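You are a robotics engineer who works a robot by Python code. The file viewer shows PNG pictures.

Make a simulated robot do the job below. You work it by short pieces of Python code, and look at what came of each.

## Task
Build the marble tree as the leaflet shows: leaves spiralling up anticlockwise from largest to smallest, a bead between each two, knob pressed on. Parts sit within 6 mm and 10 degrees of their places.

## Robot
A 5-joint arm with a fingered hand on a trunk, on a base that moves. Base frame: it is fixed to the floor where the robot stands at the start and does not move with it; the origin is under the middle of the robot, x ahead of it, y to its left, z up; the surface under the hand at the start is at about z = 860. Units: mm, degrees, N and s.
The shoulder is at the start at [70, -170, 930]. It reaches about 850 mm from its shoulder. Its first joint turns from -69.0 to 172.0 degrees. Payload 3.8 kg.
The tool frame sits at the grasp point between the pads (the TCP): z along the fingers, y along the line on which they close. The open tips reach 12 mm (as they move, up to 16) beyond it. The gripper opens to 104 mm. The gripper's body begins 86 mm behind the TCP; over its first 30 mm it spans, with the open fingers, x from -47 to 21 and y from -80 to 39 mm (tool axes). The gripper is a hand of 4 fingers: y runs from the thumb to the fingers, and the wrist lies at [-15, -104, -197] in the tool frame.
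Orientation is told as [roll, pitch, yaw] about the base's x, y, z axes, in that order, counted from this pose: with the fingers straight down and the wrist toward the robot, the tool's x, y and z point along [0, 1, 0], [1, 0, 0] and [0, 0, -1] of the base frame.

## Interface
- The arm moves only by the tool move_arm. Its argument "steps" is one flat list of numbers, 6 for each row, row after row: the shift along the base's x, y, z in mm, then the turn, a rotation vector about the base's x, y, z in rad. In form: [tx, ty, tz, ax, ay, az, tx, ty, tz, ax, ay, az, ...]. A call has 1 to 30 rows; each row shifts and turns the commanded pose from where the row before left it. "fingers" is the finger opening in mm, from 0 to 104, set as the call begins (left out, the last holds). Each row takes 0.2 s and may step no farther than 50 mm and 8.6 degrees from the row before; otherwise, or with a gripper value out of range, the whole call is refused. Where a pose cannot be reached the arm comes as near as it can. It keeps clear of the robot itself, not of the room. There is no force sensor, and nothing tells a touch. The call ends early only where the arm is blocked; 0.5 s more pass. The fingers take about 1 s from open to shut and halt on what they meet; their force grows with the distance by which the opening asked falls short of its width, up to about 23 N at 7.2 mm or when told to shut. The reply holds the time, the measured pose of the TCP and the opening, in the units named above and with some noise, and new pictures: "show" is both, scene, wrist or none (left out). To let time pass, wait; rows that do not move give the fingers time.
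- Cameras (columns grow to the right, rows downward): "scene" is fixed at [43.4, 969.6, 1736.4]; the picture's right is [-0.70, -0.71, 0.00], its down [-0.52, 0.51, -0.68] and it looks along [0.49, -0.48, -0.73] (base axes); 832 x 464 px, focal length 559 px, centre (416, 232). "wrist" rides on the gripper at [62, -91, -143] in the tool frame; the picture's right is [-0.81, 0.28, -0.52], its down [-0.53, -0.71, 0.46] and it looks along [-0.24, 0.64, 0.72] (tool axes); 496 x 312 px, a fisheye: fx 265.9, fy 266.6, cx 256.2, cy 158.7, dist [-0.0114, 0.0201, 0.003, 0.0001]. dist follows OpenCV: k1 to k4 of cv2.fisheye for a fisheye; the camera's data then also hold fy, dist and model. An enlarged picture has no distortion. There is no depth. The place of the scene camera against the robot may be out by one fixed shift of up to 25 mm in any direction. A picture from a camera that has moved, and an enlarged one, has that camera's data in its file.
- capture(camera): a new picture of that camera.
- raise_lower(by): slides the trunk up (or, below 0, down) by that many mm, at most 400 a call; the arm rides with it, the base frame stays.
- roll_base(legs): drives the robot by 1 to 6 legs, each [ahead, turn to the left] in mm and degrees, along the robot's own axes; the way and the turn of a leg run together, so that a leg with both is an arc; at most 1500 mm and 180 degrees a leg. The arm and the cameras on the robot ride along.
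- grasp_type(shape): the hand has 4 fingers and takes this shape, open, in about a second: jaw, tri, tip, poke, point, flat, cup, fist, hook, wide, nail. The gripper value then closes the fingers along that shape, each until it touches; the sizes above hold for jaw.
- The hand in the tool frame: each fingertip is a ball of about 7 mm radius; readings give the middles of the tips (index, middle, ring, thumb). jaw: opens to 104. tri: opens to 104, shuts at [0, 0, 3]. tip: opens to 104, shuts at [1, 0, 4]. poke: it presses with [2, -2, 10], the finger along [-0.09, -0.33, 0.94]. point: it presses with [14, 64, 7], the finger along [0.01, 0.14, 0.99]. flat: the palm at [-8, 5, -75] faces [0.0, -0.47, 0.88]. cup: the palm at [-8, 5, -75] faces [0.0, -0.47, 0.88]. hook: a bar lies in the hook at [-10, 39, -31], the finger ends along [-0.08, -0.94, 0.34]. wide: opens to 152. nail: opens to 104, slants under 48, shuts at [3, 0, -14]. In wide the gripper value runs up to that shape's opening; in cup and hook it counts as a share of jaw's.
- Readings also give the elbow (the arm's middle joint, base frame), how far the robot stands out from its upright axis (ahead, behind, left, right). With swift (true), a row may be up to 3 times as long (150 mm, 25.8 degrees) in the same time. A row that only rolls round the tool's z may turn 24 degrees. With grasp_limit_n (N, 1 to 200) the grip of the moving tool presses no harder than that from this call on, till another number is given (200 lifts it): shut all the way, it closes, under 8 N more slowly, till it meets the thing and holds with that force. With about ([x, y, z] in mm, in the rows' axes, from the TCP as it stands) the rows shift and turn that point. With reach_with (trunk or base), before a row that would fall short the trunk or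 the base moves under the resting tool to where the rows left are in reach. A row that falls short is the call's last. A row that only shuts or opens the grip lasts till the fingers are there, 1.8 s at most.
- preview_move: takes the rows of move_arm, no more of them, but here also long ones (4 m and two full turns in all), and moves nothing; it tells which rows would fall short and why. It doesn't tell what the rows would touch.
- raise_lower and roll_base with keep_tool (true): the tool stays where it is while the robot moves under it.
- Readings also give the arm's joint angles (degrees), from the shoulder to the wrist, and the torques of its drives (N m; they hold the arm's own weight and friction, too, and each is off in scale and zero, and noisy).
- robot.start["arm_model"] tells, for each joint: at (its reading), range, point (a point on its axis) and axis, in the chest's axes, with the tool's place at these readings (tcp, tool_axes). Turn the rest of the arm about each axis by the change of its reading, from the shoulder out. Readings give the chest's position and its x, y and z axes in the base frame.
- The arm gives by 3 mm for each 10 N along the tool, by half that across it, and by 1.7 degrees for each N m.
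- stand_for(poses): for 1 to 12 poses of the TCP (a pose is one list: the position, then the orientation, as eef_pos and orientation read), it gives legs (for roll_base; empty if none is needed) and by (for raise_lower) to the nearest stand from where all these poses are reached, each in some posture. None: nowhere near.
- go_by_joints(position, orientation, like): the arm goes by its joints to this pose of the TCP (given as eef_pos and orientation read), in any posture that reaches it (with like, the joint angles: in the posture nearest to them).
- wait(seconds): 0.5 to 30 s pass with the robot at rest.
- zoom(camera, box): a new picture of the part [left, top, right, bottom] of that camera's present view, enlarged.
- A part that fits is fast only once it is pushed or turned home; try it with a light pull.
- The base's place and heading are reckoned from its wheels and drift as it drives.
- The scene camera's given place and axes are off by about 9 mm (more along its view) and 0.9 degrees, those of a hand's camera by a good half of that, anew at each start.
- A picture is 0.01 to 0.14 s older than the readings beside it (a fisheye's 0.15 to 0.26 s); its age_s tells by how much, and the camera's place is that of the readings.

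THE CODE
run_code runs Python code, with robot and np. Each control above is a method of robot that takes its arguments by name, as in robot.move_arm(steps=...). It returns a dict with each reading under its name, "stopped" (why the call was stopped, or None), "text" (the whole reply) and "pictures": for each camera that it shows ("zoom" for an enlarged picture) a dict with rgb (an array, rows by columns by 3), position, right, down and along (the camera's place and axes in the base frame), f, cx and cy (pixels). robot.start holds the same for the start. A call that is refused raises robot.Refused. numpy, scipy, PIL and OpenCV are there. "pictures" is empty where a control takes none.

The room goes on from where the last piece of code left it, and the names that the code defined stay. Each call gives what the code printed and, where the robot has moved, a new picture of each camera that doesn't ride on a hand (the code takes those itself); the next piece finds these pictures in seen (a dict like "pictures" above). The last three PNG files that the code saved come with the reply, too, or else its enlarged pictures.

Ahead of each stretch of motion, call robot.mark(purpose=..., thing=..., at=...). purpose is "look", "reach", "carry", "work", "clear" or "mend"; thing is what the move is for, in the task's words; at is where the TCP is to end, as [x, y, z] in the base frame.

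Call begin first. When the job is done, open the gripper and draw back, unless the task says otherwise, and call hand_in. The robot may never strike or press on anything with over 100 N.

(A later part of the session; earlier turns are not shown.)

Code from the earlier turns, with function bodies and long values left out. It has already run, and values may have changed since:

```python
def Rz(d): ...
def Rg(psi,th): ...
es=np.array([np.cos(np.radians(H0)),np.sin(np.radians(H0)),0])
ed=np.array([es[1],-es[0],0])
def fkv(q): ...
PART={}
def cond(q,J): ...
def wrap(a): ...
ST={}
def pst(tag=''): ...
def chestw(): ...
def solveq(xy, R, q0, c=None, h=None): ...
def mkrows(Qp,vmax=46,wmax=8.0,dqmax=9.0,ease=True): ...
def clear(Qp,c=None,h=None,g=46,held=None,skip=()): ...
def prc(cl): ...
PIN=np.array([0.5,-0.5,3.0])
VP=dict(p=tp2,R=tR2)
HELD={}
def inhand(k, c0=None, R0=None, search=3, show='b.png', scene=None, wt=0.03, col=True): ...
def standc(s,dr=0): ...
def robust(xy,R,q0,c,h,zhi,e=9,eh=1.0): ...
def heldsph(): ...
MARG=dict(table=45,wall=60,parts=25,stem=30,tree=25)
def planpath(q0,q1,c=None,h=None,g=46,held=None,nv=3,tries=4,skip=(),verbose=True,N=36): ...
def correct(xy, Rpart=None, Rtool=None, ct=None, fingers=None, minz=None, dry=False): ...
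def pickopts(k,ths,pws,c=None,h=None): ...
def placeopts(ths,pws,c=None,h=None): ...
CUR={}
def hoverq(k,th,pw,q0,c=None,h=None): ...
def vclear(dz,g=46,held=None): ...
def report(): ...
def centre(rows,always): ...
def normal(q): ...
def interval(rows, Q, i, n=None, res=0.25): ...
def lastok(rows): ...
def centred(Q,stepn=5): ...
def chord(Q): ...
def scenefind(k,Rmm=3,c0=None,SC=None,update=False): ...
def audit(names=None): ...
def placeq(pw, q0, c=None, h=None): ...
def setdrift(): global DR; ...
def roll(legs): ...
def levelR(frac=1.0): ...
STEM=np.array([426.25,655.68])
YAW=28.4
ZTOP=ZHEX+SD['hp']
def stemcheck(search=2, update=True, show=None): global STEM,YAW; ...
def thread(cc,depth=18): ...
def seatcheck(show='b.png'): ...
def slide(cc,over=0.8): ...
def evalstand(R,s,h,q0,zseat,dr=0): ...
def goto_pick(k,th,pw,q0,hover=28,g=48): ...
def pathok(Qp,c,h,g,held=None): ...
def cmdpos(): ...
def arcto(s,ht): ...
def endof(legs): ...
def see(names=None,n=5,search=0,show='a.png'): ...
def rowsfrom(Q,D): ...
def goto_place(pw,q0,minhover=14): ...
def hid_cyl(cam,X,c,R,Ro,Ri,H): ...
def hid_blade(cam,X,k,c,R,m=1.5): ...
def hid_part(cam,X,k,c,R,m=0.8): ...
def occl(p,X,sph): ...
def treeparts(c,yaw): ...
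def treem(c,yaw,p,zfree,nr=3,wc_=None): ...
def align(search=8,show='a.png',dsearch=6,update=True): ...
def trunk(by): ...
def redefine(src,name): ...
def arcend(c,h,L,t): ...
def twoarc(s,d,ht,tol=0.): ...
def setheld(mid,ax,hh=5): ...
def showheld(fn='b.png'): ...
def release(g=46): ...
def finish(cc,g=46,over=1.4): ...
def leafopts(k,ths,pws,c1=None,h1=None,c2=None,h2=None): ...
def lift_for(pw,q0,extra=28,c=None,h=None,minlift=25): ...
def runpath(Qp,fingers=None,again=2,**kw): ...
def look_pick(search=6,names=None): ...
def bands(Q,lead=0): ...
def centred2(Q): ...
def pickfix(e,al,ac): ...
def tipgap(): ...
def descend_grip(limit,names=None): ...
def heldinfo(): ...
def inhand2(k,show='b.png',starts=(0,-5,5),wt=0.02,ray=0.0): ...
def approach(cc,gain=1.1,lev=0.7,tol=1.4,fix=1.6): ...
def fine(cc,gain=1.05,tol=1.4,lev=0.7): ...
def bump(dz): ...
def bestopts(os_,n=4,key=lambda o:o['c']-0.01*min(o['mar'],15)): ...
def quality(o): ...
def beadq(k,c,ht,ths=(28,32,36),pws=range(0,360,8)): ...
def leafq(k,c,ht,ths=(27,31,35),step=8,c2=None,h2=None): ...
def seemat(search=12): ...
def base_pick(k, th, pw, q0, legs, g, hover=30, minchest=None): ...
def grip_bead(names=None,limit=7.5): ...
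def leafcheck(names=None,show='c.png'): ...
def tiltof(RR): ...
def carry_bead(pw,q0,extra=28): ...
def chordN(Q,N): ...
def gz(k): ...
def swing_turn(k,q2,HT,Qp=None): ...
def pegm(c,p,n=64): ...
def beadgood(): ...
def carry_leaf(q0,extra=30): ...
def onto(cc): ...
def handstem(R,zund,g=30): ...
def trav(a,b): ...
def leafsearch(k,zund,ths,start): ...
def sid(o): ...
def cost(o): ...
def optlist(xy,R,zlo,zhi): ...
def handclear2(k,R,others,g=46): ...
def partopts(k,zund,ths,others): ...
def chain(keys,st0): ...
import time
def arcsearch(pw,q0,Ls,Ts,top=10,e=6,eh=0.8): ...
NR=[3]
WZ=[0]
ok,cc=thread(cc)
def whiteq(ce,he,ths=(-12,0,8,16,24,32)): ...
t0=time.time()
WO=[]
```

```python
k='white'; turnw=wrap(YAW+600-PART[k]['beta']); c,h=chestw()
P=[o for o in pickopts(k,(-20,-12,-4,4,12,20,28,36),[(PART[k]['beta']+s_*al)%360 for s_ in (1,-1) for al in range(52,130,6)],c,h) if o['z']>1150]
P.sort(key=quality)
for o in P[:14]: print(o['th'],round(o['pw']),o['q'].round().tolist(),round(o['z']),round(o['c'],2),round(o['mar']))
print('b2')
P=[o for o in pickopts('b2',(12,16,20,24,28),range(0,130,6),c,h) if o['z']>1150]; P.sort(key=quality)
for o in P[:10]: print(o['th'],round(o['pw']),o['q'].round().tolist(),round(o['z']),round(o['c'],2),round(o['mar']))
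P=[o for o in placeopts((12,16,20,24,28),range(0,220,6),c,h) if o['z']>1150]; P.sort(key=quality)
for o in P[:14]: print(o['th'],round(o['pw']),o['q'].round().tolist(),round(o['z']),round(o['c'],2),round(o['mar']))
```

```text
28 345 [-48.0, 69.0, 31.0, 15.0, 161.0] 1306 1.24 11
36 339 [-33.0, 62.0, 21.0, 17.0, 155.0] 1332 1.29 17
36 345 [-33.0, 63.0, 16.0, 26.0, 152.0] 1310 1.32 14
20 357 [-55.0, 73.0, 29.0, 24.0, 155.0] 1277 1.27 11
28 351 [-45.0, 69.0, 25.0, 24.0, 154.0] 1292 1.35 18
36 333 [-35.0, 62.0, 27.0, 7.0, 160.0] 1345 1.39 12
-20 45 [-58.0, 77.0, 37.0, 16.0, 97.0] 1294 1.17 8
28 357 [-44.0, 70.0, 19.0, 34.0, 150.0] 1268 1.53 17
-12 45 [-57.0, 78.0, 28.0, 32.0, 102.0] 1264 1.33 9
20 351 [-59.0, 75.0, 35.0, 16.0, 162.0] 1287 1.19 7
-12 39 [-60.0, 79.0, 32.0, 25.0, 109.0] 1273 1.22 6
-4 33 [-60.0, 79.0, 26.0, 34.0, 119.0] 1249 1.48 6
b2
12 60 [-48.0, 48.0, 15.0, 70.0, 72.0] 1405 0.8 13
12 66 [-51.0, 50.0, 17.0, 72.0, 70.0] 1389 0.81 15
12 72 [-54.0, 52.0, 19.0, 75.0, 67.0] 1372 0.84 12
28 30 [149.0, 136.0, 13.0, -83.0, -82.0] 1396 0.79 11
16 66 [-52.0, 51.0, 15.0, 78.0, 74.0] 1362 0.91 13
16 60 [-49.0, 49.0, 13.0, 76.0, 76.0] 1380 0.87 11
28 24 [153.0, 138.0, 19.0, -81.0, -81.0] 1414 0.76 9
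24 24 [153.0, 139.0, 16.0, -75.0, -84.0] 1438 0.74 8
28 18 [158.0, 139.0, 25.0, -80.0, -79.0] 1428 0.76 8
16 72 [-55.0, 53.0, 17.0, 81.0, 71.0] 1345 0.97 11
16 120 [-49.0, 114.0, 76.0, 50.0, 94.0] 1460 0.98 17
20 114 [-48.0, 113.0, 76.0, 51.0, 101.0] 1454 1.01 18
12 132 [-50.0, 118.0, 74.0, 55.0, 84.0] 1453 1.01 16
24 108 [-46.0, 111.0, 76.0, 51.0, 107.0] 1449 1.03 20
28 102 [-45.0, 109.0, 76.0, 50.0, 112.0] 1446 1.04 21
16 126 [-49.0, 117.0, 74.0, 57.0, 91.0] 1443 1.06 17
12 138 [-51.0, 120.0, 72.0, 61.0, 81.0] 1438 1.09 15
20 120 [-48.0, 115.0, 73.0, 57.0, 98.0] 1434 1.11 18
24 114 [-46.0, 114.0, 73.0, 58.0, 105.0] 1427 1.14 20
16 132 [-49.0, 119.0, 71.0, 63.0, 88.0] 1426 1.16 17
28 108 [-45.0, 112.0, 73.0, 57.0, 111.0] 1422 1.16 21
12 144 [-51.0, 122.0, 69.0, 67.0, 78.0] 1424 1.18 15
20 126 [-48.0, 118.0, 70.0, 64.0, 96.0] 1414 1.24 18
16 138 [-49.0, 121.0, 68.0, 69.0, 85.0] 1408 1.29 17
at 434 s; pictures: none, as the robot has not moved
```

```python
res=[]
for th,pw in ((28,345),(28,351),(32,339),(32,345),(36,339)):
    R=Rg((pw+turnw)%360,th); t=np.r_[STEM,ZTOP]-R@PIN+[0,0,10]
    for L in (-60,-30,0,30,60,90,120):
        for T in range(-14,11,2):
            ce,he=endof([[L,T]]) if (L or T) else chestw()
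            if not -62<ce@ed<13: continue
            q,dz=solveq(t[:2],R,np.array([-57,124,70,80,82.]),ce,he)
            if q is None or t[2]-dz>1460: continue
            rb,zs=robust(t[:2],R,q,ce,he,t[2]+22,e=5,eh=0.7); dq,dzz=cond(q[None],fkv(q[None])[3])
            res.append((float(rb),round(float(dq.max()/9+dzz[0]/25),2),th,pw,L,T,round(ce@es),round(ce@ed),round(he),q.round().tolist(),round(t[2]-dz)))
res.sort(key=lambda x:-min(x[0],9)+3*x[1]+abs(x[4])/100+abs(x[5])/20)
for r in res[:24]: print(r)
```

```text
(8.1, 1.92, 32, 339, 60, -2, 345, -20, 80, [-55.0, 128.0, 60.0, 94.0, 84.0], 1355)
(7.6, 1.67, 32, 339, 90, -6, 373, -8, 76, [-56.0, 130.0, 67.0, 89.0, 82.0], 1375)
(7.6, 1.58, 32, 339, 120, -10, 400, 5, 72, [-55.0, 133.0, 73.0, 84.0, 80.0], 1386)
(6.3, 1.63, 32, 339, 30, 4, 317, -30, 86, [-58.0, 123.0, 52.0, 98.0, 84.0], 1362)
(5.2, 1.35, 32, 339, 60, 0, 346, -21, 82, [-59.0, 125.0, 59.0, 92.0, 81.0], 1389)
(7.5, 1.76, 28, 345, 120, -12, 399, 7, 70, [-55.0, 138.0, 75.0, 82.0, 74.0], 1385)
(7.0, 1.79, 28, 345, 90, -8, 372, -7, 74, [-56.0, 135.0, 68.0, 87.0, 75.0], 1377)
(7.1, 2.0, 28, 345, 60, -4, 345, -19, 78, [-56.0, 132.0, 62.0, 92.0, 77.0], 1361)
(6.5, 1.89, 36, 339, 60, 0, 346, -21, 82, [-57.0, 126.0, 56.0, 99.0, 86.0], 1349)
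(5.6, 1.56, 36, 339, 90, -4, 374, -10, 78, [-58.0, 129.0, 63.0, 93.0, 83.0], 1375)
(4.6, 1.23, 32, 339, 90, -4, 374, -10, 78, [-59.0, 128.0, 66.0, 87.0, 79.0], 1407)
(5.5, 1.79, 32, 339, 0, 10, 288, -37, 92, [-59.0, 118.0, 44.0, 103.0, 85.0], 1354)
(4.0, 1.32, 32, 339, 30, 6, 317, -31, 88, [-60.0, 120.0, 52.0, 96.0, 82.0], 1389)
(4.7, 1.64, 28, 345, 30, 2, 317, -30, 84, [-59.0, 127.0, 54.0, 95.0, 77.0], 1373)
(5.3, 1.8, 36, 339, 30, 6, 317, -31, 88, [-58.0, 121.0, 48.0, 104.0, 86.0], 1347)
(5.1, 1.43, 36, 339, 120, -8, 401, 3, 74, [-58.0, 131.0, 69.0, 88.0, 81.0], 1391)
(4.3, 1.17, 32, 339, 120, -8, 401, 3, 74, [-60.0, 130.0, 72.0, 82.0, 78.0], 1420)
(4.0, 1.39, 28, 345, 60, -2, 345, -20, 80, [-60.0, 129.0, 61.0, 89.0, 75.0], 1397)
(3.8, 1.37, 36, 339, 60, 2, 346, -22, 84, [-60.0, 123.0, 55.0, 97.0, 83.0], 1380)
(2.9, 1.14, 32, 339, 60, 2, 346, -22, 84, [-61.0, 122.0, 58.0, 90.0, 79.0], 1413)
(3.7, 1.28, 28, 345, 90, -6, 373, -8, 76, [-60.0, 132.0, 68.0, 84.0, 73.0], 1413)
(3.9, 1.24, 28, 345, 120, -10, 400, 5, 72, [-60.0, 135.0, 74.0, 80.0, 72.0], 1423)
(4.7, 1.84, 32, 345, 60, -2, 345, -20, 80, [-59.0, 131.0, 58.0, 96.0, 78.0], 1363)
(6.0, 2.42, 28, 345, 0, 6, 288, -37, 88, [-58.0, 125.0, 46.0, 102.0, 80.0], 1335)
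at 434 s; pictures: none, as the robot has not moved
```

```python
for legs in ([[120,-9]],[[105,-7]]):
    ce,he=endof(legs); print(legs,round(ce@es),round(ce@ed),round(he,1))
    P=[o for o in pickopts('b2',(16,20,24,28),range(0,130,6),ce,he) if o['z']>1150]; P.sort(key=quality)
    for o in P[:5]: print('  b2 pick',o['th'],round(o['pw']),o['q'].round().tolist(),round(o['z']),round(o['c'],2),round(o['mar']))
    P=[o for o in placeopts((12,16,20,24,28),range(0,220,6),ce,he) if o['z']>1150]; P.sort(key=quality)
    for o in P[:6]: print('  b2 place',o['th'],round(o['pw']),o['q'].round().tolist(),round(o['z']),round(o['c'],2),round(o['mar']))
    L=[]
    for a in pickopts('white',(20,24,28,32,36),range(327,357,3),ce,he):
        for b in placeopts([a['th']],[(a['pw']+turnw)%360],ce,he):
            if a['z']>1150 and b['z']>1150: L.append((max(quality(a),quality(b)),a,b))
    L.sort(key=lambda x:x[0])
    for v,a,b in L[:6]: print('  white',round(v,2),a['th'],a['pw'],a['q'].round().tolist(),round(a['z']),round(a['c'],2),'|',b['q'].round().tolist(),round(b['z']),round(b['c'],2))
    P=[o for o in pickopts('knob',(0,6,12),range(-24,130,6),ce,he) if o['z']>1150]; P.sort(key=quality)
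    for o in P[:5]: print('  knob pick',o['th'],round(o['pw']),o['q'].round().tolist(),round(o['z']),round(o['c'],2),round(o['mar']))
    P=[o for o in placeopts((0,6,12),range(0,240,6),ce,he) if o['z']>1150]; P.sort(key=quality)
    for o in P[:6]: print('  knob place',o['th'],round(o['pw']),o['q'].round().tolist(),round(o['z']),round(o['c'],2),round(o['mar']))
```

```text
[[120, -9]] 400 4 73.2
  b2 pick 24 24 [145.0, 134.0, 14.0, -84.0, -84.0] 1374 0.87 12
  b2 pick 28 18 [150.0, 135.0, 22.0, -89.0, -79.0] 1365 0.89 12
  b2 pick 24 18 [150.0, 136.0, 18.0, -82.0, -82.0] 1394 0.8 11
  b2 pick 28 12 [154.0, 136.0, 26.0, -86.0, -77.0] 1383 0.82 11
  b2 pick 24 12 [154.0, 137.0, 23.0, -79.0, -81.0] 1411 0.72 10
  b2 place 28 126 [-53.0, 118.0, 82.0, 61.0, 91.0] 1462 0.9 13
  b2 place 28 132 [-53.0, 121.0, 80.0, 66.0, 88.0] 1451 0.94 13
  b2 place 24 138 [-56.0, 123.0, 81.0, 64.0, 80.0] 1467 0.89 10
  b2 place 28 138 [-55.0, 124.0, 78.0, 70.0, 84.0] 1443 1.0 11
  b2 place 24 144 [-57.0, 126.0, 79.0, 67.0, 77.0] 1462 0.93 9
  b2 place 28 144 [-56.0, 127.0, 77.0, 73.0, 80.0] 1438 1.07 10
  white 1.28 32 330 [-40.0, 63.0, 33.0, 7.0, 157.0] 1351 1.28 | [-54.0, 127.0, 75.0, 79.0, 86.0] 1411 1.28
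  white 1.3 28 333 [-48.0, 68.0, 38.0, 6.0, 161.0] 1334 1.19 | [-56.0, 128.0, 76.0, 74.0, 80.0] 1438 1.08
  white 1.38 28 336 [-46.0, 67.0, 35.0, 11.0, 157.0] 1332 1.18 | [-57.0, 129.0, 76.0, 75.0, 78.0] 1438 1.1
  white 1.39 24 339 [-52.0, 70.0, 38.0, 11.0, 159.0] 1320 1.12 | [-59.0, 129.0, 77.0, 71.0, 72.0] 1461 0.97
  white 1.4 32 333 [-38.0, 63.0, 29.0, 12.0, 154.0] 1347 1.25 | [-55.0, 129.0, 74.0, 80.0, 84.0] 1410 1.31
  white 1.45 32 327 [-42.0, 64.0, 37.0, 3.0, 161.0] 1351 1.34 | [-53.0, 126.0, 76.0, 77.0, 88.0] 1413 1.22
  knob pick 0 6 [-45.0, 54.0, 16.0, 31.0, 107.0] 1408 1.06 14
  knob pick 0 0 [-47.0, 54.0, 22.0, 23.0, 113.0] 1418 1.07 19
  knob pick 6 -6 [-45.0, 53.0, 17.0, 27.0, 120.0] 1413 1.07 15
  knob pick 12 -18 [-42.0, 52.0, 16.0, 24.0, 130.0] 1424 1.07 14
  knob pick 6 -12 [-47.0, 53.0, 23.0, 19.0, 126.0] 1422 1.09 19
[[105, -7]] 387 -3 75.2
  b2 pick 24 24 [147.0, 135.0, 17.0, -85.0, -84.0] 1377 0.87 12
  b2 pick 28 18 [151.0, 135.0, 25.0, -90.0, -78.0] 1366 0.88 12
  b2 pick 20 24 [147.0, 136.0, 14.0, -78.0, -87.0] 1403 0.79 11
  b2 pick 24 18 [151.0, 137.0, 21.0, -83.0, -82.0] 1395 0.79 10
  b2 pick 20 18 [152.0, 138.0, 18.0, -76.0, -86.0] 1421 0.73 9
  b2 place 28 126 [-53.0, 117.0, 79.0, 63.0, 91.0] 1461 0.9 13
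  b2 place 28 132 [-53.0, 120.0, 77.0, 67.0, 88.0] 1449 0.95 13
  b2 place 24 138 [-56.0, 122.0, 78.0, 65.0, 81.0] 1465 0.9 10
  b2 place 28 138 [-55.0, 123.0, 76.0, 72.0, 85.0] 1440 1.01 11
  b2 place 24 144 [-57.0, 125.0, 76.0, 69.0, 77.0] 1460 0.94 9
  b2 place 28 144 [-56.0, 126.0, 74.0, 75.0, 81.0] 1435 1.08 10
  white 1.3 32 330 [-40.0, 63.0, 32.0, 7.0, 159.0] 1349 1.3 | [-54.0, 126.0, 72.0, 81.0, 86.0] 1407 1.29
  white 1.4 28 336 [-47.0, 66.0, 33.0, 11.0, 159.0] 1331 1.2 | [-58.0, 128.0, 73.0, 77.0, 78.0] 1434 1.11
  white 1.4 24 339 [-53.0, 70.0, 37.0, 11.0, 161.0] 1318 1.16 | [-59.0, 128.0, 74.0, 73.0, 73.0] 1458 0.97
  white 1.42 32 333 [-38.0, 63.0, 28.0, 12.0, 155.0] 1345 1.27 | [-55.0, 127.0, 71.0, 82.0, 84.0] 1405 1.33
  white 1.49 28 333 [-49.0, 67.0, 37.0, 7.0, 163.0] 1332 1.23 | [-57.0, 126.0, 74.0, 76.0, 80.0] 1434 1.08
  white 1.51 24 342 [-51.0, 69.0, 33.0, 15.0, 157.0] 1316 1.15 | [-61.0, 129.0, 74.0, 74.0, 70.0] 1459 0.98
  knob pick 0 6 [-45.0, 53.0, 15.0, 31.0, 108.0] 1409 1.07 13
  knob pick 0 0 [-47.0, 53.0, 21.0, 23.0, 114.0] 1419 1.08 19
  knob pick 6 -6 [-44.0, 53.0, 16.0, 27.0, 121.0] 1414 1.08 14
  knob pick 12 -18 [-42.0, 51.0, 14.0, 24.0, 131.0] 1425 1.08 12
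  knob pick 6 -12 [-47.0, 53.0, 23.0, 19.0, 127.0] 1423 1.1 19
at 434 s; pictures: none, as the robot has not moved
```

```python
k='b2'; CUR['th']=15
q1,zc=hoverq(k,15,64,np.array([-51,50,16,75,73.])); c,h=chestw(); zfree=c[2]+(ZTOP+36-VP['p'][2]); print(q1,zc,zfree)
Qp=planpath(ST['q'],q1,np.r_[c[:2],zfree],h,g=44); p_,R_,_,_=fkv(Qp[::10]); print((p_@Rz(h).T+np.r_[c[:2],zfree]).round()); print(Qp[::15].round())
```

```text
    c0=np.r_[PART[k]['p'],ZM+0.5]; ct=VP['R'].T@(c0-VP['p']); ct[1]=ST['tips'][[0,3],1].mean()+0.5
    HELD.clear(); inhand(k,ct,VP['R'].T@partR(k),search=3,wt=0.15,wz=1.0); heldinfo()
    return 23<tipgap()<30

[-50.90212182  50.30482591  14.84506949  75.81562715  73.70013213] 1374.83772237749 1460.3313432372863
  path 27 rows, 874 mm (straight 581), worst penalty 0.6 {'table': (45, 0.86), 'wall': (59, 0.65), 'parts': (59, 0.96), 'stem': (29, 0.44), 'tree': (53, 0.48)}
[[ 425.  654. 1184.]
 [ 445.  686. 1179.]
 [ 468.  712. 1174.]
 [ 493.  731. 1168.]
 [ 518.  741. 1158.]
 [ 543.  741. 1141.]
 [ 565.  731. 1119.]
 [ 581.  709. 1090.]
 [ 589.  675. 1057.]
 [ 590.  628. 1022.]
 [ 586.  568.  988.]
 [ 579.  494.  958.]
 [ 570.  407.  937.]
 [ 559.  311.  930.]
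 [ 544.  211.  941.]]
[[-11.  55. 131. -98. 141.]
 [ -8.  57. 120. -80. 124.]
 [ -7.  59. 109. -62. 108.]
 [ -7.  60.  97. -43.  95.]
 [ -9.  61.  85. -23.  84.]
 [-13.  61.  74.  -4.  77.]
 [-18.  60.  63.  15.  71.]
 [-26.  58.  53.  33.  68.]
 [-34.  56.  41.  49.  68.]
 [-43.  53.  28.  63.  70.]]
at 434 s; pictures: none, as the robot has not moved
```

```python
def bestpath(q0,q1,c,h,g,held=None,n=6):
    L=[]
    for i in range(n):
        Qp=planpath(q0,q1,c,h,g=g,held=held,verbose=False,tries=4); p=fkv(Qp)[0]; ln=np.linalg.norm(np.diff(p,axis=0),axis=1).sum(); cl=clear(Qp,c,h,g,held)
        bad=[n_ for n_,v in cl.items() if v.min()<min(v[0]-3,v[-1]-3,MARG[n_]*.8)]
        L.append((len(mkrows(Qp)[0])*20+ln*.5+1000*len(bad),len(mkrows(Qp)[0]),round(ln),Qp))
    L.sort(key=lambda x:x[0]); print([(l[1],l[2]) for l in L]); prc(clear(L[0][3],c,h,g,held)); return L[0][3]
Qb=bestpath(ST['q'],q1,np.r_[c[:2],zfree],h,44)
p_,R_,_,_=fkv(Qb[::10]); print((p_@Rz(h).T+np.r_[c[:2],zfree]).round()); print(Qb[::15].round())
```

```text
[(22, 729), (23, 759), (25, 754), (26, 715), (31, 758), (34, 981)]
{'table': (52, 0.75), 'wall': (95, 0.44), 'parts': (67, 0.93), 'stem': (29, 0.04), 'tree': (46, 0.4)}
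[[ 425.  654. 1184.]
 [ 447.  646. 1189.]
 [ 468.  640. 1190.]
 [ 488.  635. 1180.]
 [ 510.  624. 1151.]
 [ 533.  601. 1105.]
 [ 557.  563. 1052.]
 [ 577.  514. 1005.]
 [ 590.  463.  971.]
 [ 596.  417.  950.]
 [ 596.  374.  939.]
 [ 592.  329.  935.]
 [ 585.  280.  936.]
 [ 573.  225.  943.]
 [ 552.  171.  953.]]
[[-11.  55. 131. -98. 141.]
 [-16.  64. 128. -95. 147.]
 [-23.  71. 124. -89. 152.]
 [-32.  76. 116. -77. 154.]
 [-43.  78. 103. -58. 152.]
 [-52.  77.  90. -36. 146.]
 [-56.  73.  76. -13. 137.]
 [-56.  68.  62.  11. 124.]
 [-55.  62.  47.  34. 109.]
 [-53.  56.  31.  56.  91.]]
at 434 s; pictures: none, as the robot has not moved
```

```python
robot.mark(purpose="reach",thing="bead",at=[*PART['b2']['p'].round().tolist(),round(gz('b2'))])
cl=vclear(zfree-c[2],46)
trunk(zfree-c[2]); Qp=Qb+np.outer(np.linspace(1,0,len(Qb)),ST['q']-Qb[0])
ok=runpath(Qp,fingers=44); pst()
if ok:
    dz=-(VP['p']+VP['R']@PIN)[2]+gz('b2')+28; vclear(dz-26,44); trunk(dz); pst(); e,al,ac=look_pick(search=10)
```

```text
{'table': (230, 0.0), 'wall': (231, 0.0), 'parts': (310, 0.0), 'stem': (12, 0.0), 'tree': (2, 0.0)}
  moved 24 rows [0.1 0.6 0. ] ['mean 0.1 slope 0.0 sd 0.5 chord -0.34 Nz -0.4'] q err [ 0.1  0.1 -0.2  0.6  0.1]
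 t 440.6 tcp [518.7 111.4 962.2] psi 63.8 th 15.3 lev 0.2 q [-50.8  50.4  14.6  76.4  73.8] chest [ -82.8  268.8 1456.7] h 81.94 g 42.4 | fk err [ 0.1 -1.  -2.2] [-0.   0.  -0.1] stopped None
{'table': (5, 1.0), 'wall': (256, 1.0), 'parts': (6, 1.0), 'stem': (429, 1.0), 'tree': (391, 1.0)}
 t 441.9 tcp [518.1 112.5 909.8] psi 63.9 th 15.1 lev 0.2 q [-50.9  50.3  15.   75.8  73.8] chest [ -82.   268.2 1403.9] h 81.94 g 42.4 | fk err [-1.   1.1  0.1] [ 0.1 -0.1  0.1] stopped None
  see shift [ 0.44 -4.05 -0.85] [ 0.08 -0.04 -0.  ] ['b2:99/99'] sd [0.24 0.33 0.68] spread 0.0
  drift [6.77 9.62 0.18] base s,d,h 285 -37 82.1 residual [ 0.5 -2.1 -1.6]
  target vs map [ 0.   0.1 -0.2] on mat [-0.  0.] yaw -0.0 {'n': 99, 'inl': 1.0, 'med': 0.03}
  pinch - part [ 0.3  -3.52 27.15] along closing line -2.9 across -1.8 level 0.3
at 442 s; pictures: scene, a.png, b.png
```

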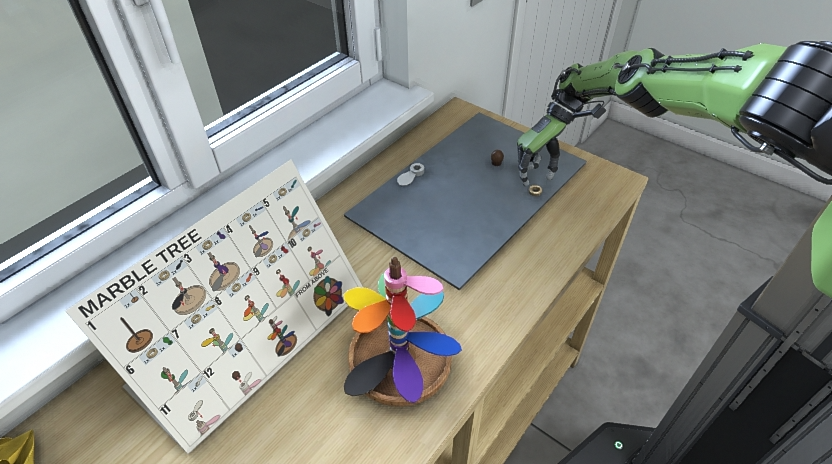

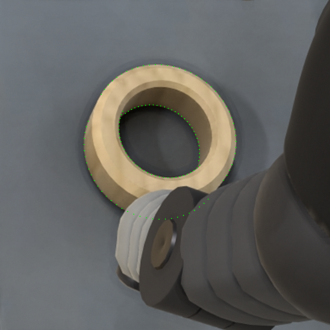

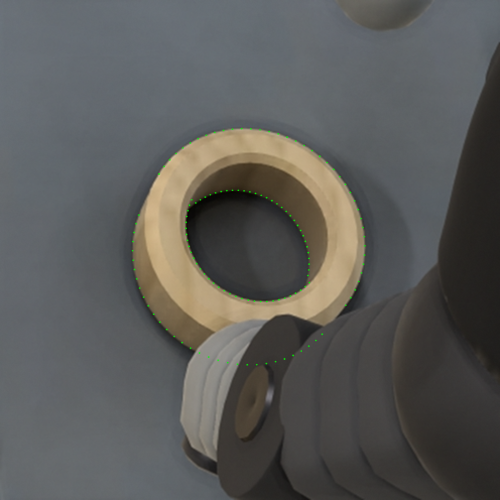

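```python
y=VP['R'][:,1]; xl=np.array([-y[1],y[0]])
ok=correct(PART['b2']['p']-0.6*xl,Rtool=VP['R'],ct=PIN,minz=-14)
see(search=2,show=None); e,al,ac=report()
if ok and abs(ac+0.6)<1.3 and abs(al)<3:
    ok=grip_bead(); print(ok,beadgood()); pst()
```

```text
correct by [0.24 3.26] [0. 0. 0.] dz -2.7 q [-50.9  50.3  15.8  75.   73.8] margin 13.8
  moved 1 rows [0. 0. 0.] [] q err [-0.   0.1  0.3 -0.3 -0. ]
  see shift [-0.34  1.29 -0.1 ] [ 0.05 -0.03 -0.  ] ['b2:83/83'] sd [0.27 0.43 0.89] spread 0.0
  pinch - part [ 0.3   1.03 24.24] along closing line 1.2 across 0.2 level 0.3
  pinch - part [ 0.3   1.03 24.24] along closing line 1.2 across 0.2 level 0.3
  see shift [ 0.3  -0.12  0.75] [ 0.09 -0.08  0.  ] ['b2:97/97'] sd [0.22 0.35 0.71] spread 0.0
  pinch - part [ 0.59  0.91 -0.15] along closing line 1.1 across -0.1 level 0.3
  width 26.1 tips gap 26.1 [[-0.7, 18.1, 4.4], [0.4, -22.0, 2.6]]
  in hand b2 middle [-0.02 -1.39  6.76] axis [ 0.262  0.025 -0.965] change [ 0.13  0.3  -0.03 -1.01  0.44  0.  ] world c [523.6 125.  869.4] tilt [0.4 1. ] yaw -0.0 {'n': 84, 'inl': 1.0, 'med': 0.021}
  tip heights over the underside (index, thumb) [7.6 8.6] across [-1.3 -0.7]
True True
 t 445.2 tcp [519.5 114.4 881.2] psi 63.8 th 15.2 lev -0.1 q [-51.1  50.5  16.1  74.8  74.1] chest [ -83.6  268.3 1377.3] h 81.94 g 26.1 | fk err [ 1.1 -0.7  0. ] [ 0.  -0.   0.1] stopped None
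at 445 s; pictures: scene, b.png
```

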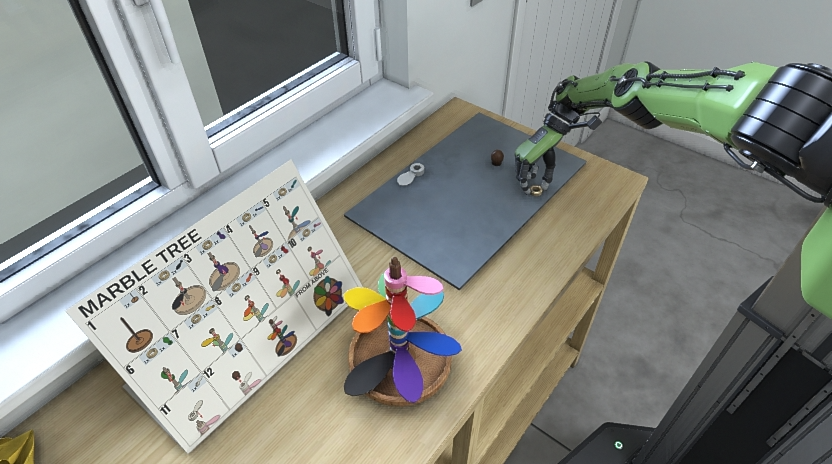

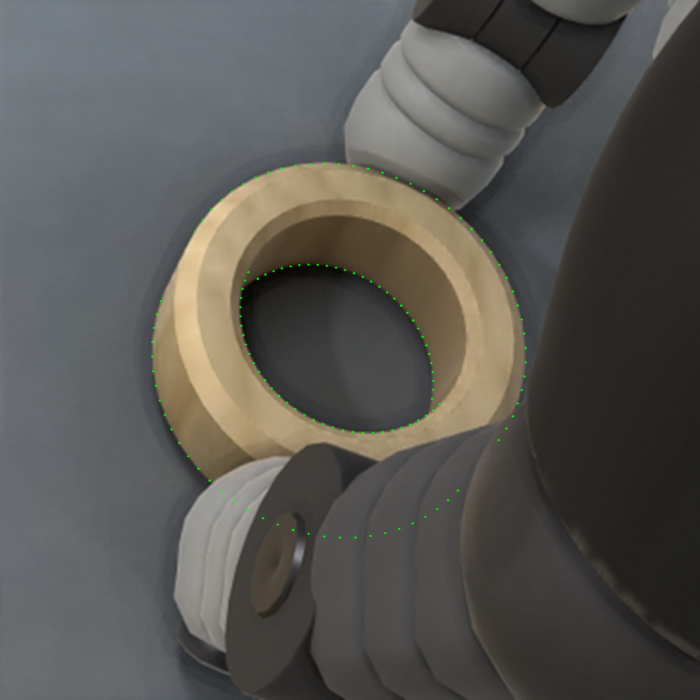

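```python
for pw in (120,126,132):
    q2,zc,Rt=placeq(pw,np.array([-49,117,74,57,91.])); dq,dz=cond(q2[None],fkv(q2[None])[3]); print(pw,q2.round(),round(zc),dq.round(1),dz.round(1))
CUR['ppw']=126
q2=lift_for(126,np.array([-49,117,74,57,91.]),extra=30); old=HELD['R'][:,2].copy()
inhand('b2',search=1.5,wt=0.1,wz=1.0); heldinfo(); print(np.degrees(np.linalg.norm(old-HELD['R'][:,2])),tipgap())
q2,zc,Rt=placeq(126,q2); c,h=chestw(); print(q2.round(1),'hover',c[2]-zc)
Qb=bestpath(ST['q'],q2,c,h,30,heldsph(),n=4); p_=fkv(Qb[::12])[0]; print((p_@Rz(h).T+c).round())
```

```text
120 [-48. 114.  77.  50.  94.] 1447 [[1.2 1.5 2.3 3.2 1.8]] [16.4]
126 [-48. 116.  74.  56.  91.] 1429 [[1.4 1.5 2.3 3.2 1.9]] [18.6]
132 [-48. 119.  71.  63.  88.] 1410 [[1.6 1.5 2.5 3.2 2.1]] [21.7]
  place q [-47.7 116.1  73.9  56.4  90.9] chest 1429 now 1377
  lifted 82, tips gap 27.7
  in hand b2 middle [-0.1  -1.04  6.76] axis [ 0.263  0.037 -0.964] change [ 0.05  0.24 -0.02 -0.68  0.3   0.  ] world c [523.8 125.2 951. ] tilt [0.7 1.7] yaw -0.0 {'n': 81, 'inl': 0.99, 'med': 0.027}
  tip heights over the underside (index, thumb) [9.1 8.4] across [-1.  -0.6]
0.7383577483289595 27.700000000000003
[-47.3 115.5  74.1  56.6  90.5] hover 30.550506268502886
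[(16, 602), (16, 602), (16, 603), (16, 603)]
{'table': (70, 0.0), 'wall': (182, 0.66), 'parts': (100, 0.0), 'stem': (20, 1.0), 'tree': (56, 1.0)}
[[ 525.  127.  962.]
 [ 529.  178.  978.]
 [ 528.  225.  996.]
 [ 524.  271. 1015.]
 [ 519.  317. 1035.]
 [ 512.  364. 1055.]
 [ 504.  413. 1078.]
 [ 495.  466. 1107.]
 [ 485.  516. 1140.]
 [ 474.  559. 1170.]
 [ 462.  595. 1190.]
 [ 449.  624. 1197.]
 [ 434.  648. 1194.]]
at 447 s; pictures: scene, b.png
```

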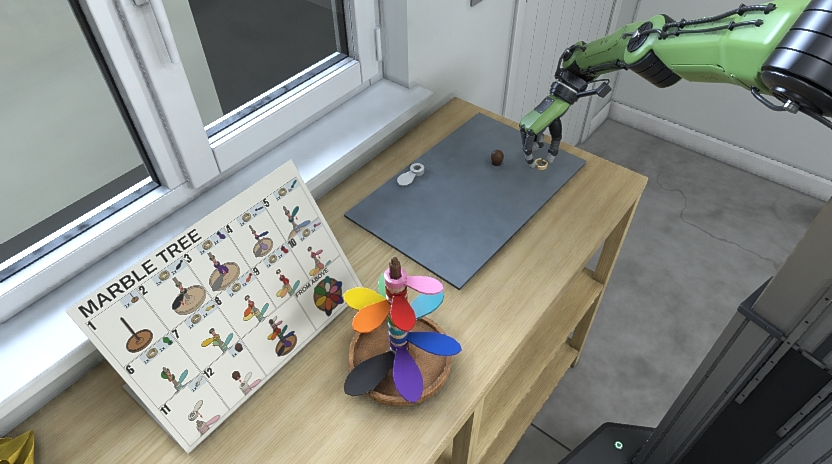

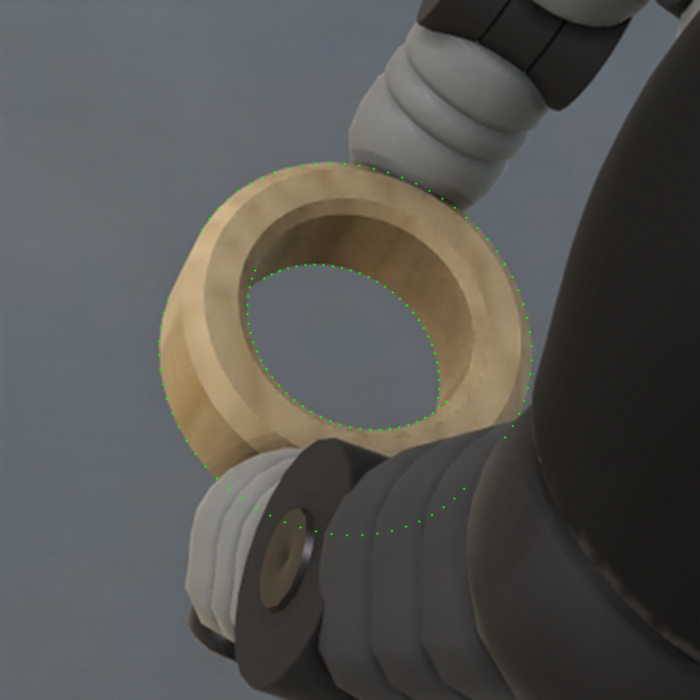

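```python
ok=runpath(Qb); pst()
if ok: cc,RR=align(search=8); heldinfo()
```

```text
STOPPED None ['row 5 (row 5: the arm is stretched; short by 10.0 mm and 2.0 degrees)'] ['mean -0.1 slope 0.0 sd 0.4 chord -0.28 Nz -0.3']
  going on along the same path, deviation 0.9
  moved 13 rows [ 2.1  1.4 -3.2] ['mean -0.3 slope 0.4 sd 0.4 chord -0.27 Nz -0.3'] q err [-0.1  0.1 -0.1  0.2  0. ]
 t 451.2 tcp [ 422.5  646.1 1191.7] psi 126.1 th 15.3 lev 2.0 q [-47.4 115.6  74.   56.8  90.5] chest [ -82.3  268.1 1461.5] h 81.93 g 25.7 | fk err [ 0.2  0.9 -1.5] [ 0.  -0.1  0.1] stopped None
  align: search [-1.5 -0.3 -0.5] (656/620) hand shift [-0.1  0.7  1.8] [0.21 0.28 0.2 ] in-hand change [-0.3  0.6  0.2] [1.8 1.7 0. ] ['shub:77/77', 'whub:75/81', 'wstem:207/241']
  part - stem xy [0.1  0.59] underside over peg top 33.8 tilt [ 1.7 -1.6]  sd [0.15 0.16 0.21 0.62 0.53]
  tip heights over the underside (index, thumb) [8.6 9.4] across [-0.7 -0.3]
at 451 s; pictures: scene, a.png
```

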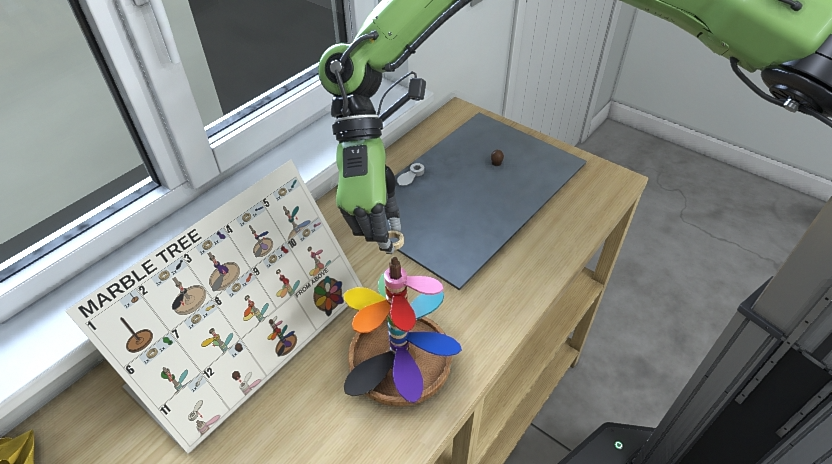

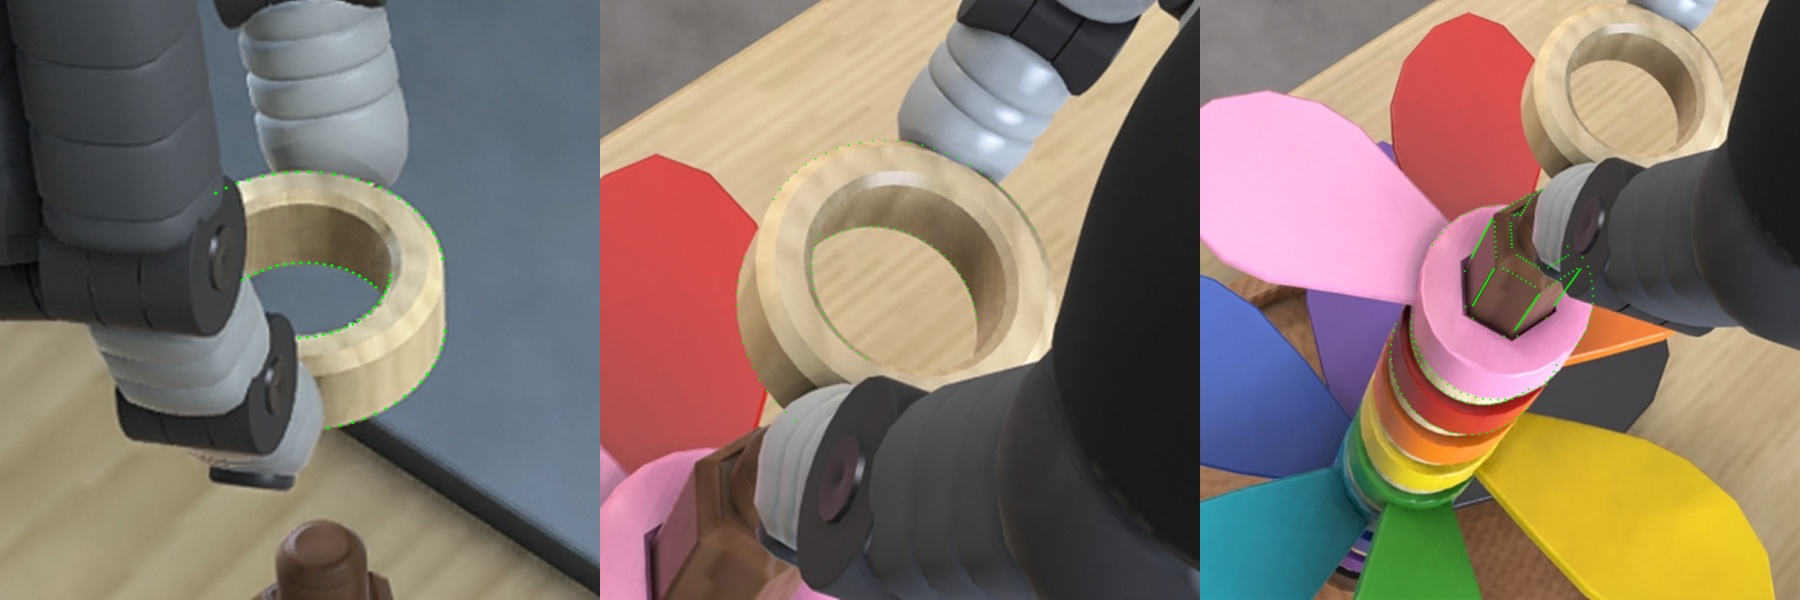

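```python
setdrift(); trunk(-(cc[2]-ZTOP+3)); cc,RR=align(search=3,dsearch=4); heldinfo(); pst()
```

```text
drift [6.93 9.67 0.21] base s,d,h 285 -37 82.1 residual [0.  0.5 1.8]
  align: peg at -1.9 (59 of 130) search [-1.9 -0.7  0.6] (646/309) hand shift [0.9 0.7 1.7] [0.6  0.3  0.19] in-hand change [0.1 0.2 0.6] [-1.1  0.4  0. ] ['shub:73/78', 'whub:78/84', 'wstem:123/156', 'wpeg:26/26']
  part - stem xy [0.6 1.5] underside over peg top -1.8 tilt [ 2.  -0.5]  sd [0.08 0.08 0.1  0.67 0.57]
  tip heights over the underside (index, thumb) [9.7 9.5] across [-0.8 -0.4]
 t 452.3 tcp [ 422.4  646.4 1156. ] psi 126.0 th 15.3 lev 2.3 q [-47.2 115.6  73.8  57.1  90.5] chest [ -82.7  268.1 1422.7] h 81.94 g 26.0 | fk err [-0.3  0.5 -0.6] [ 0.1  0.1 -0.1] stopped None
at 452 s; pictures: scene, a.png
```

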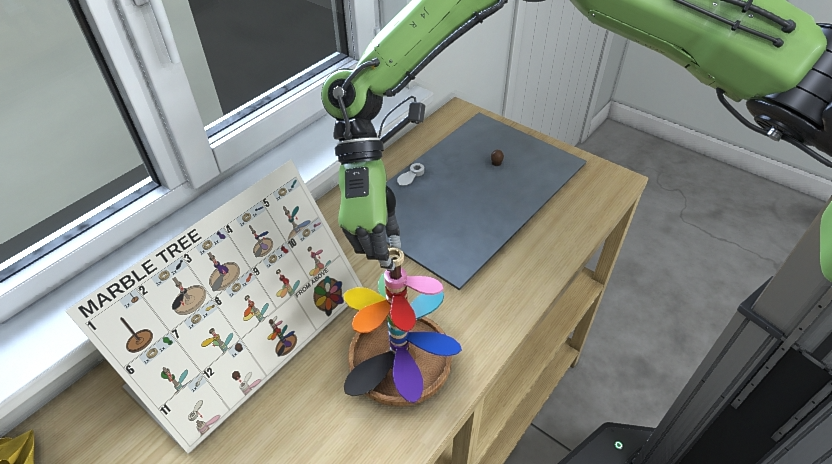

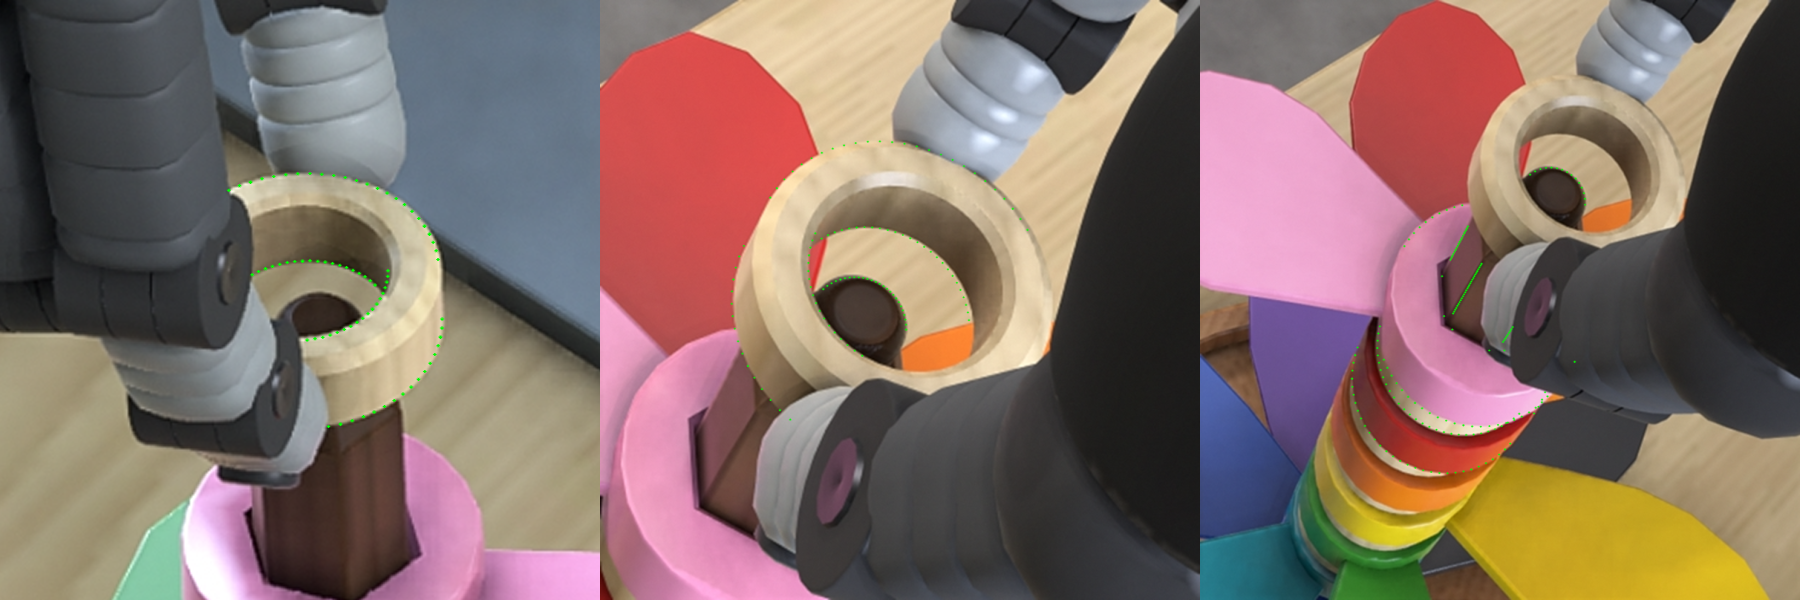

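```python
ok,cc=fine(cc,gain=0.95,tol=1.2,lev=0.5); print(ok)
if ok: ok,cc=thread(cc,depth=14); heldinfo()
```

```text
correct by [-0.79 -1.37] [-0.3 -1.  -0. ] dz -10.1 q [-48.2 115.7  74.6  55.2  89.8] margin 17.8
  NOT DONE
False
at 452 s; pictures: none, as the robot has not moved
```

```python
src='''
def roundfix(xy,lev=0.5,want=-2.,dry=False):
    # for round parts: centre and level; the hand's heading is free and is used to get the wanted change of height
    Rp=levelR(lev); import io,contextlib
    def f(a):
        with contextlib.redirect_stdout(io.StringIO()): r=correct(xy,Rz(a)@Rp,dry=True)
        return None if r is None else r[1]
    d0,d1=f(0),f(0.5); a=np.clip((want-d0)/((d1-d0)/.5),-4,4) if abs(d0-want)>1.5 else 0; print('  heading by %.1f'%a)
    return correct(xy,Rz(a)@Rp,minz=want-3,dry=dry)
'''
redefine(src,'roundfix')
e_=cc[:2]-STEM
ok=roundfix(STEM+0.05*e_,0.5,-3.,dry=True)
```

```text
heading by 2.4
  correct by [-0.82 -1.32] [-0.2 -1.   2.4] dz -2.9 q [-48.3 116.7  73.6  57.6  88.7] margin 17.7
at 452 s; pictures: none, as the robot has not moved
```

```python
r=correct(STEM+0.05*e_,levelR(0),dry=True)
if r[1]>-5.5:
    ok=correct(STEM+0.05*e_,levelR(0),minz=-5.5)
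else:
    ok=roundfix(STEM+0.05*e_,0.,-3.)
cc,RR=align(search=2,dsearch=3)
if np.linalg.norm(cc[:2]-STEM)<1.2 and tiltof(RR)<4: ok,cc=thread(cc,depth=14); heldinfo()
```

```text
correct by [-0.57 -1.43] [ 0.  0. -0.] dz -3.0 q [-47.4 115.4  74.1  56.7  90.2] margin 18.6
  correct by [-0.57 -1.43] [ 0.  0. -0.] dz -3.0 q [-47.4 115.4  74.1  56.7  90.2] margin 18.6
  moved 1 rows [0. 0. 0.] [] q err [ 0.   0.   0.  -0.1  0.1]
  align: peg at -0.3 (135 of 145) search [-0.3 -0.1  0.1] (968/313) hand shift [-1.1  0.3 -0.3] [ 0.5   0.33 -0.05] in-hand change [ 0.  -0.2 -0.7] [ 0.7 -0.5  0. ] ['shub:62/66', 'whub:79/83', 'wstem:116/138', 'wpeg:28/28']
  part - stem xy [-0.52  0.25] underside over peg top -4.7 tilt [ 1.5 -1.3]  sd [0.07 0.08 0.09 0.63 0.56]
  align: peg at -0.7 (42 of 160) search [-0.7 -0.6  0.6] (489/326) hand shift [0.9 0.2 0. ] [ 0.46  0.21 -0.02] in-hand change [ 0.  -0.5 -0.9] [ 2.2 -4.7  0. ] ['shub:25/30', 'whub:41/46', 'wstem:127/146', 'wpeg:30/31']
  part - stem xy [0.9  0.17] underside over peg top -24.4 tilt [-3.2 -3.4]  sd [0.09 0.09 0.17 0.96 1.43]
  threaded slip 1.0 tilt 4.7 [ 9.9   6.1  -1.7   0.36  0.13]
  tip heights over the underside (index, thumb) [8.2 7.8] across [-1.3 -0.9]
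at 454 s; pictures: scene, a.png
```

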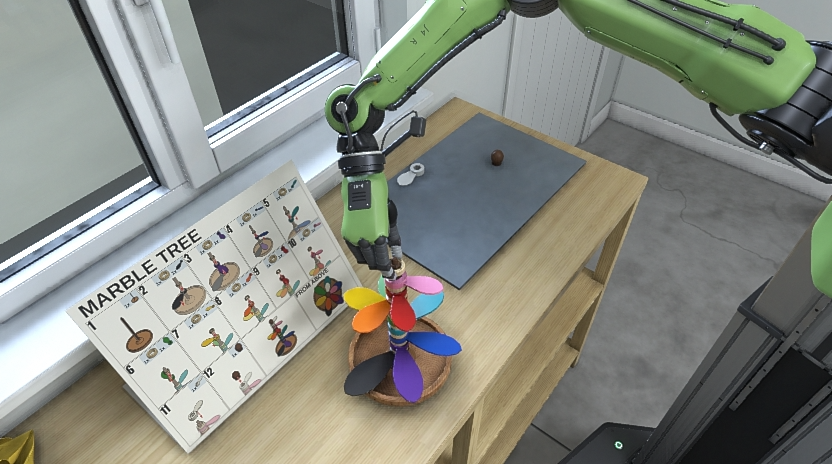

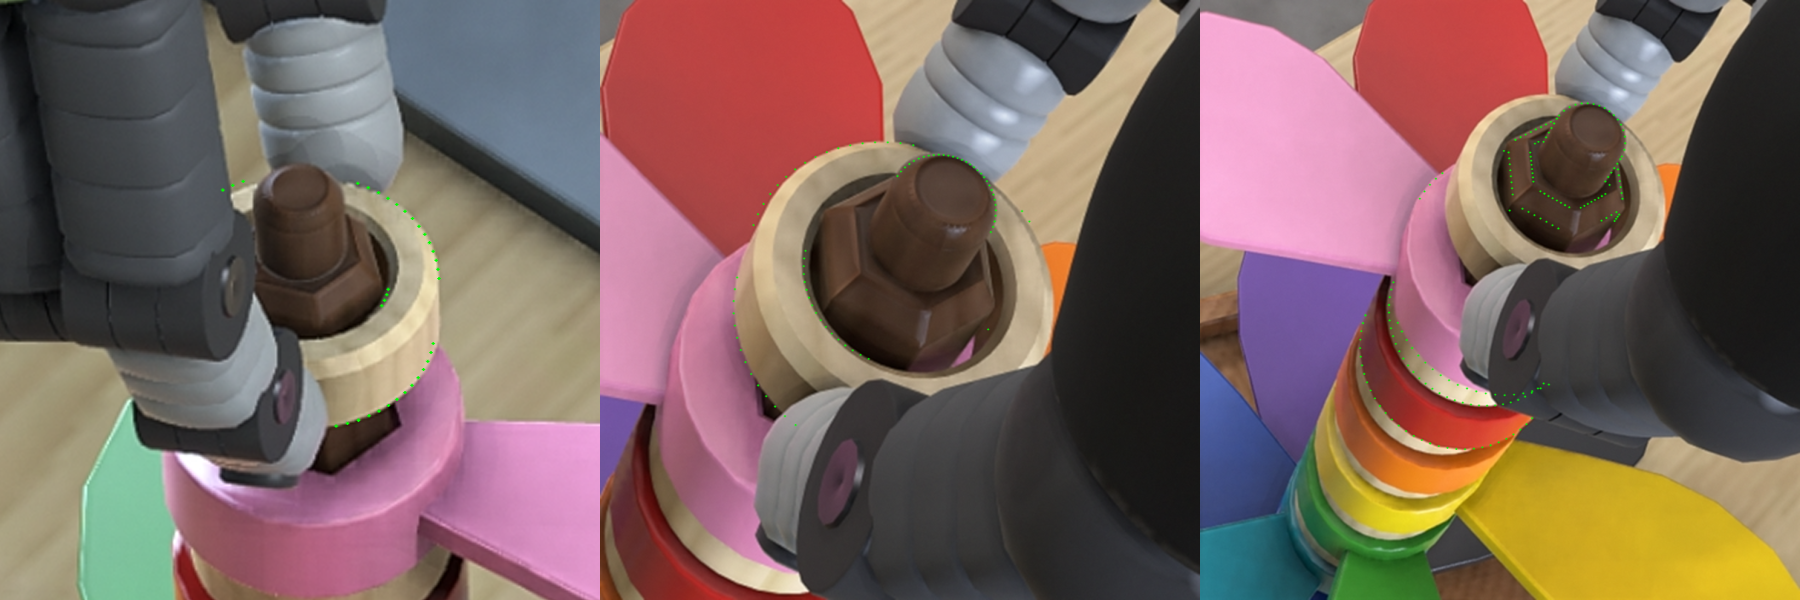

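```python
print(finish(cc,46,over=0.5)); pst()
```

```text
{'table': (239, 1.0), 'wall': (218, 1.0), 'parts': (493, 1.0), 'stem': (4, 0.5), 'tree': (-1, 1.0)}
  slid [ 422.9  644.9 1121.3] [10.    6.17 -1.85  0.33  0.14] 25.2
  gap over seat 0.28 [0.02 0.01] ['s:41/42']
  gap over seat -0.30 [-0.09 -0.12] ['s:48/50']
  stem moved by [ 0.06 -0.27  0.41] ['s:69/88']
  stack top 1121.5
True
 t 456.2 tcp [ 423.3  644.5 1121. ] psi 126.0 th 15.3 lev 2.2 q [-47.5 115.4  74.1  56.5  90.2] chest [ -83.   269.4 1391.5] h 81.94 g 46.6 | fk err [ 1.3 -1.4 -0.2] [0.  0.2 0. ] stopped None
at 456 s; pictures: scene, b.png
```

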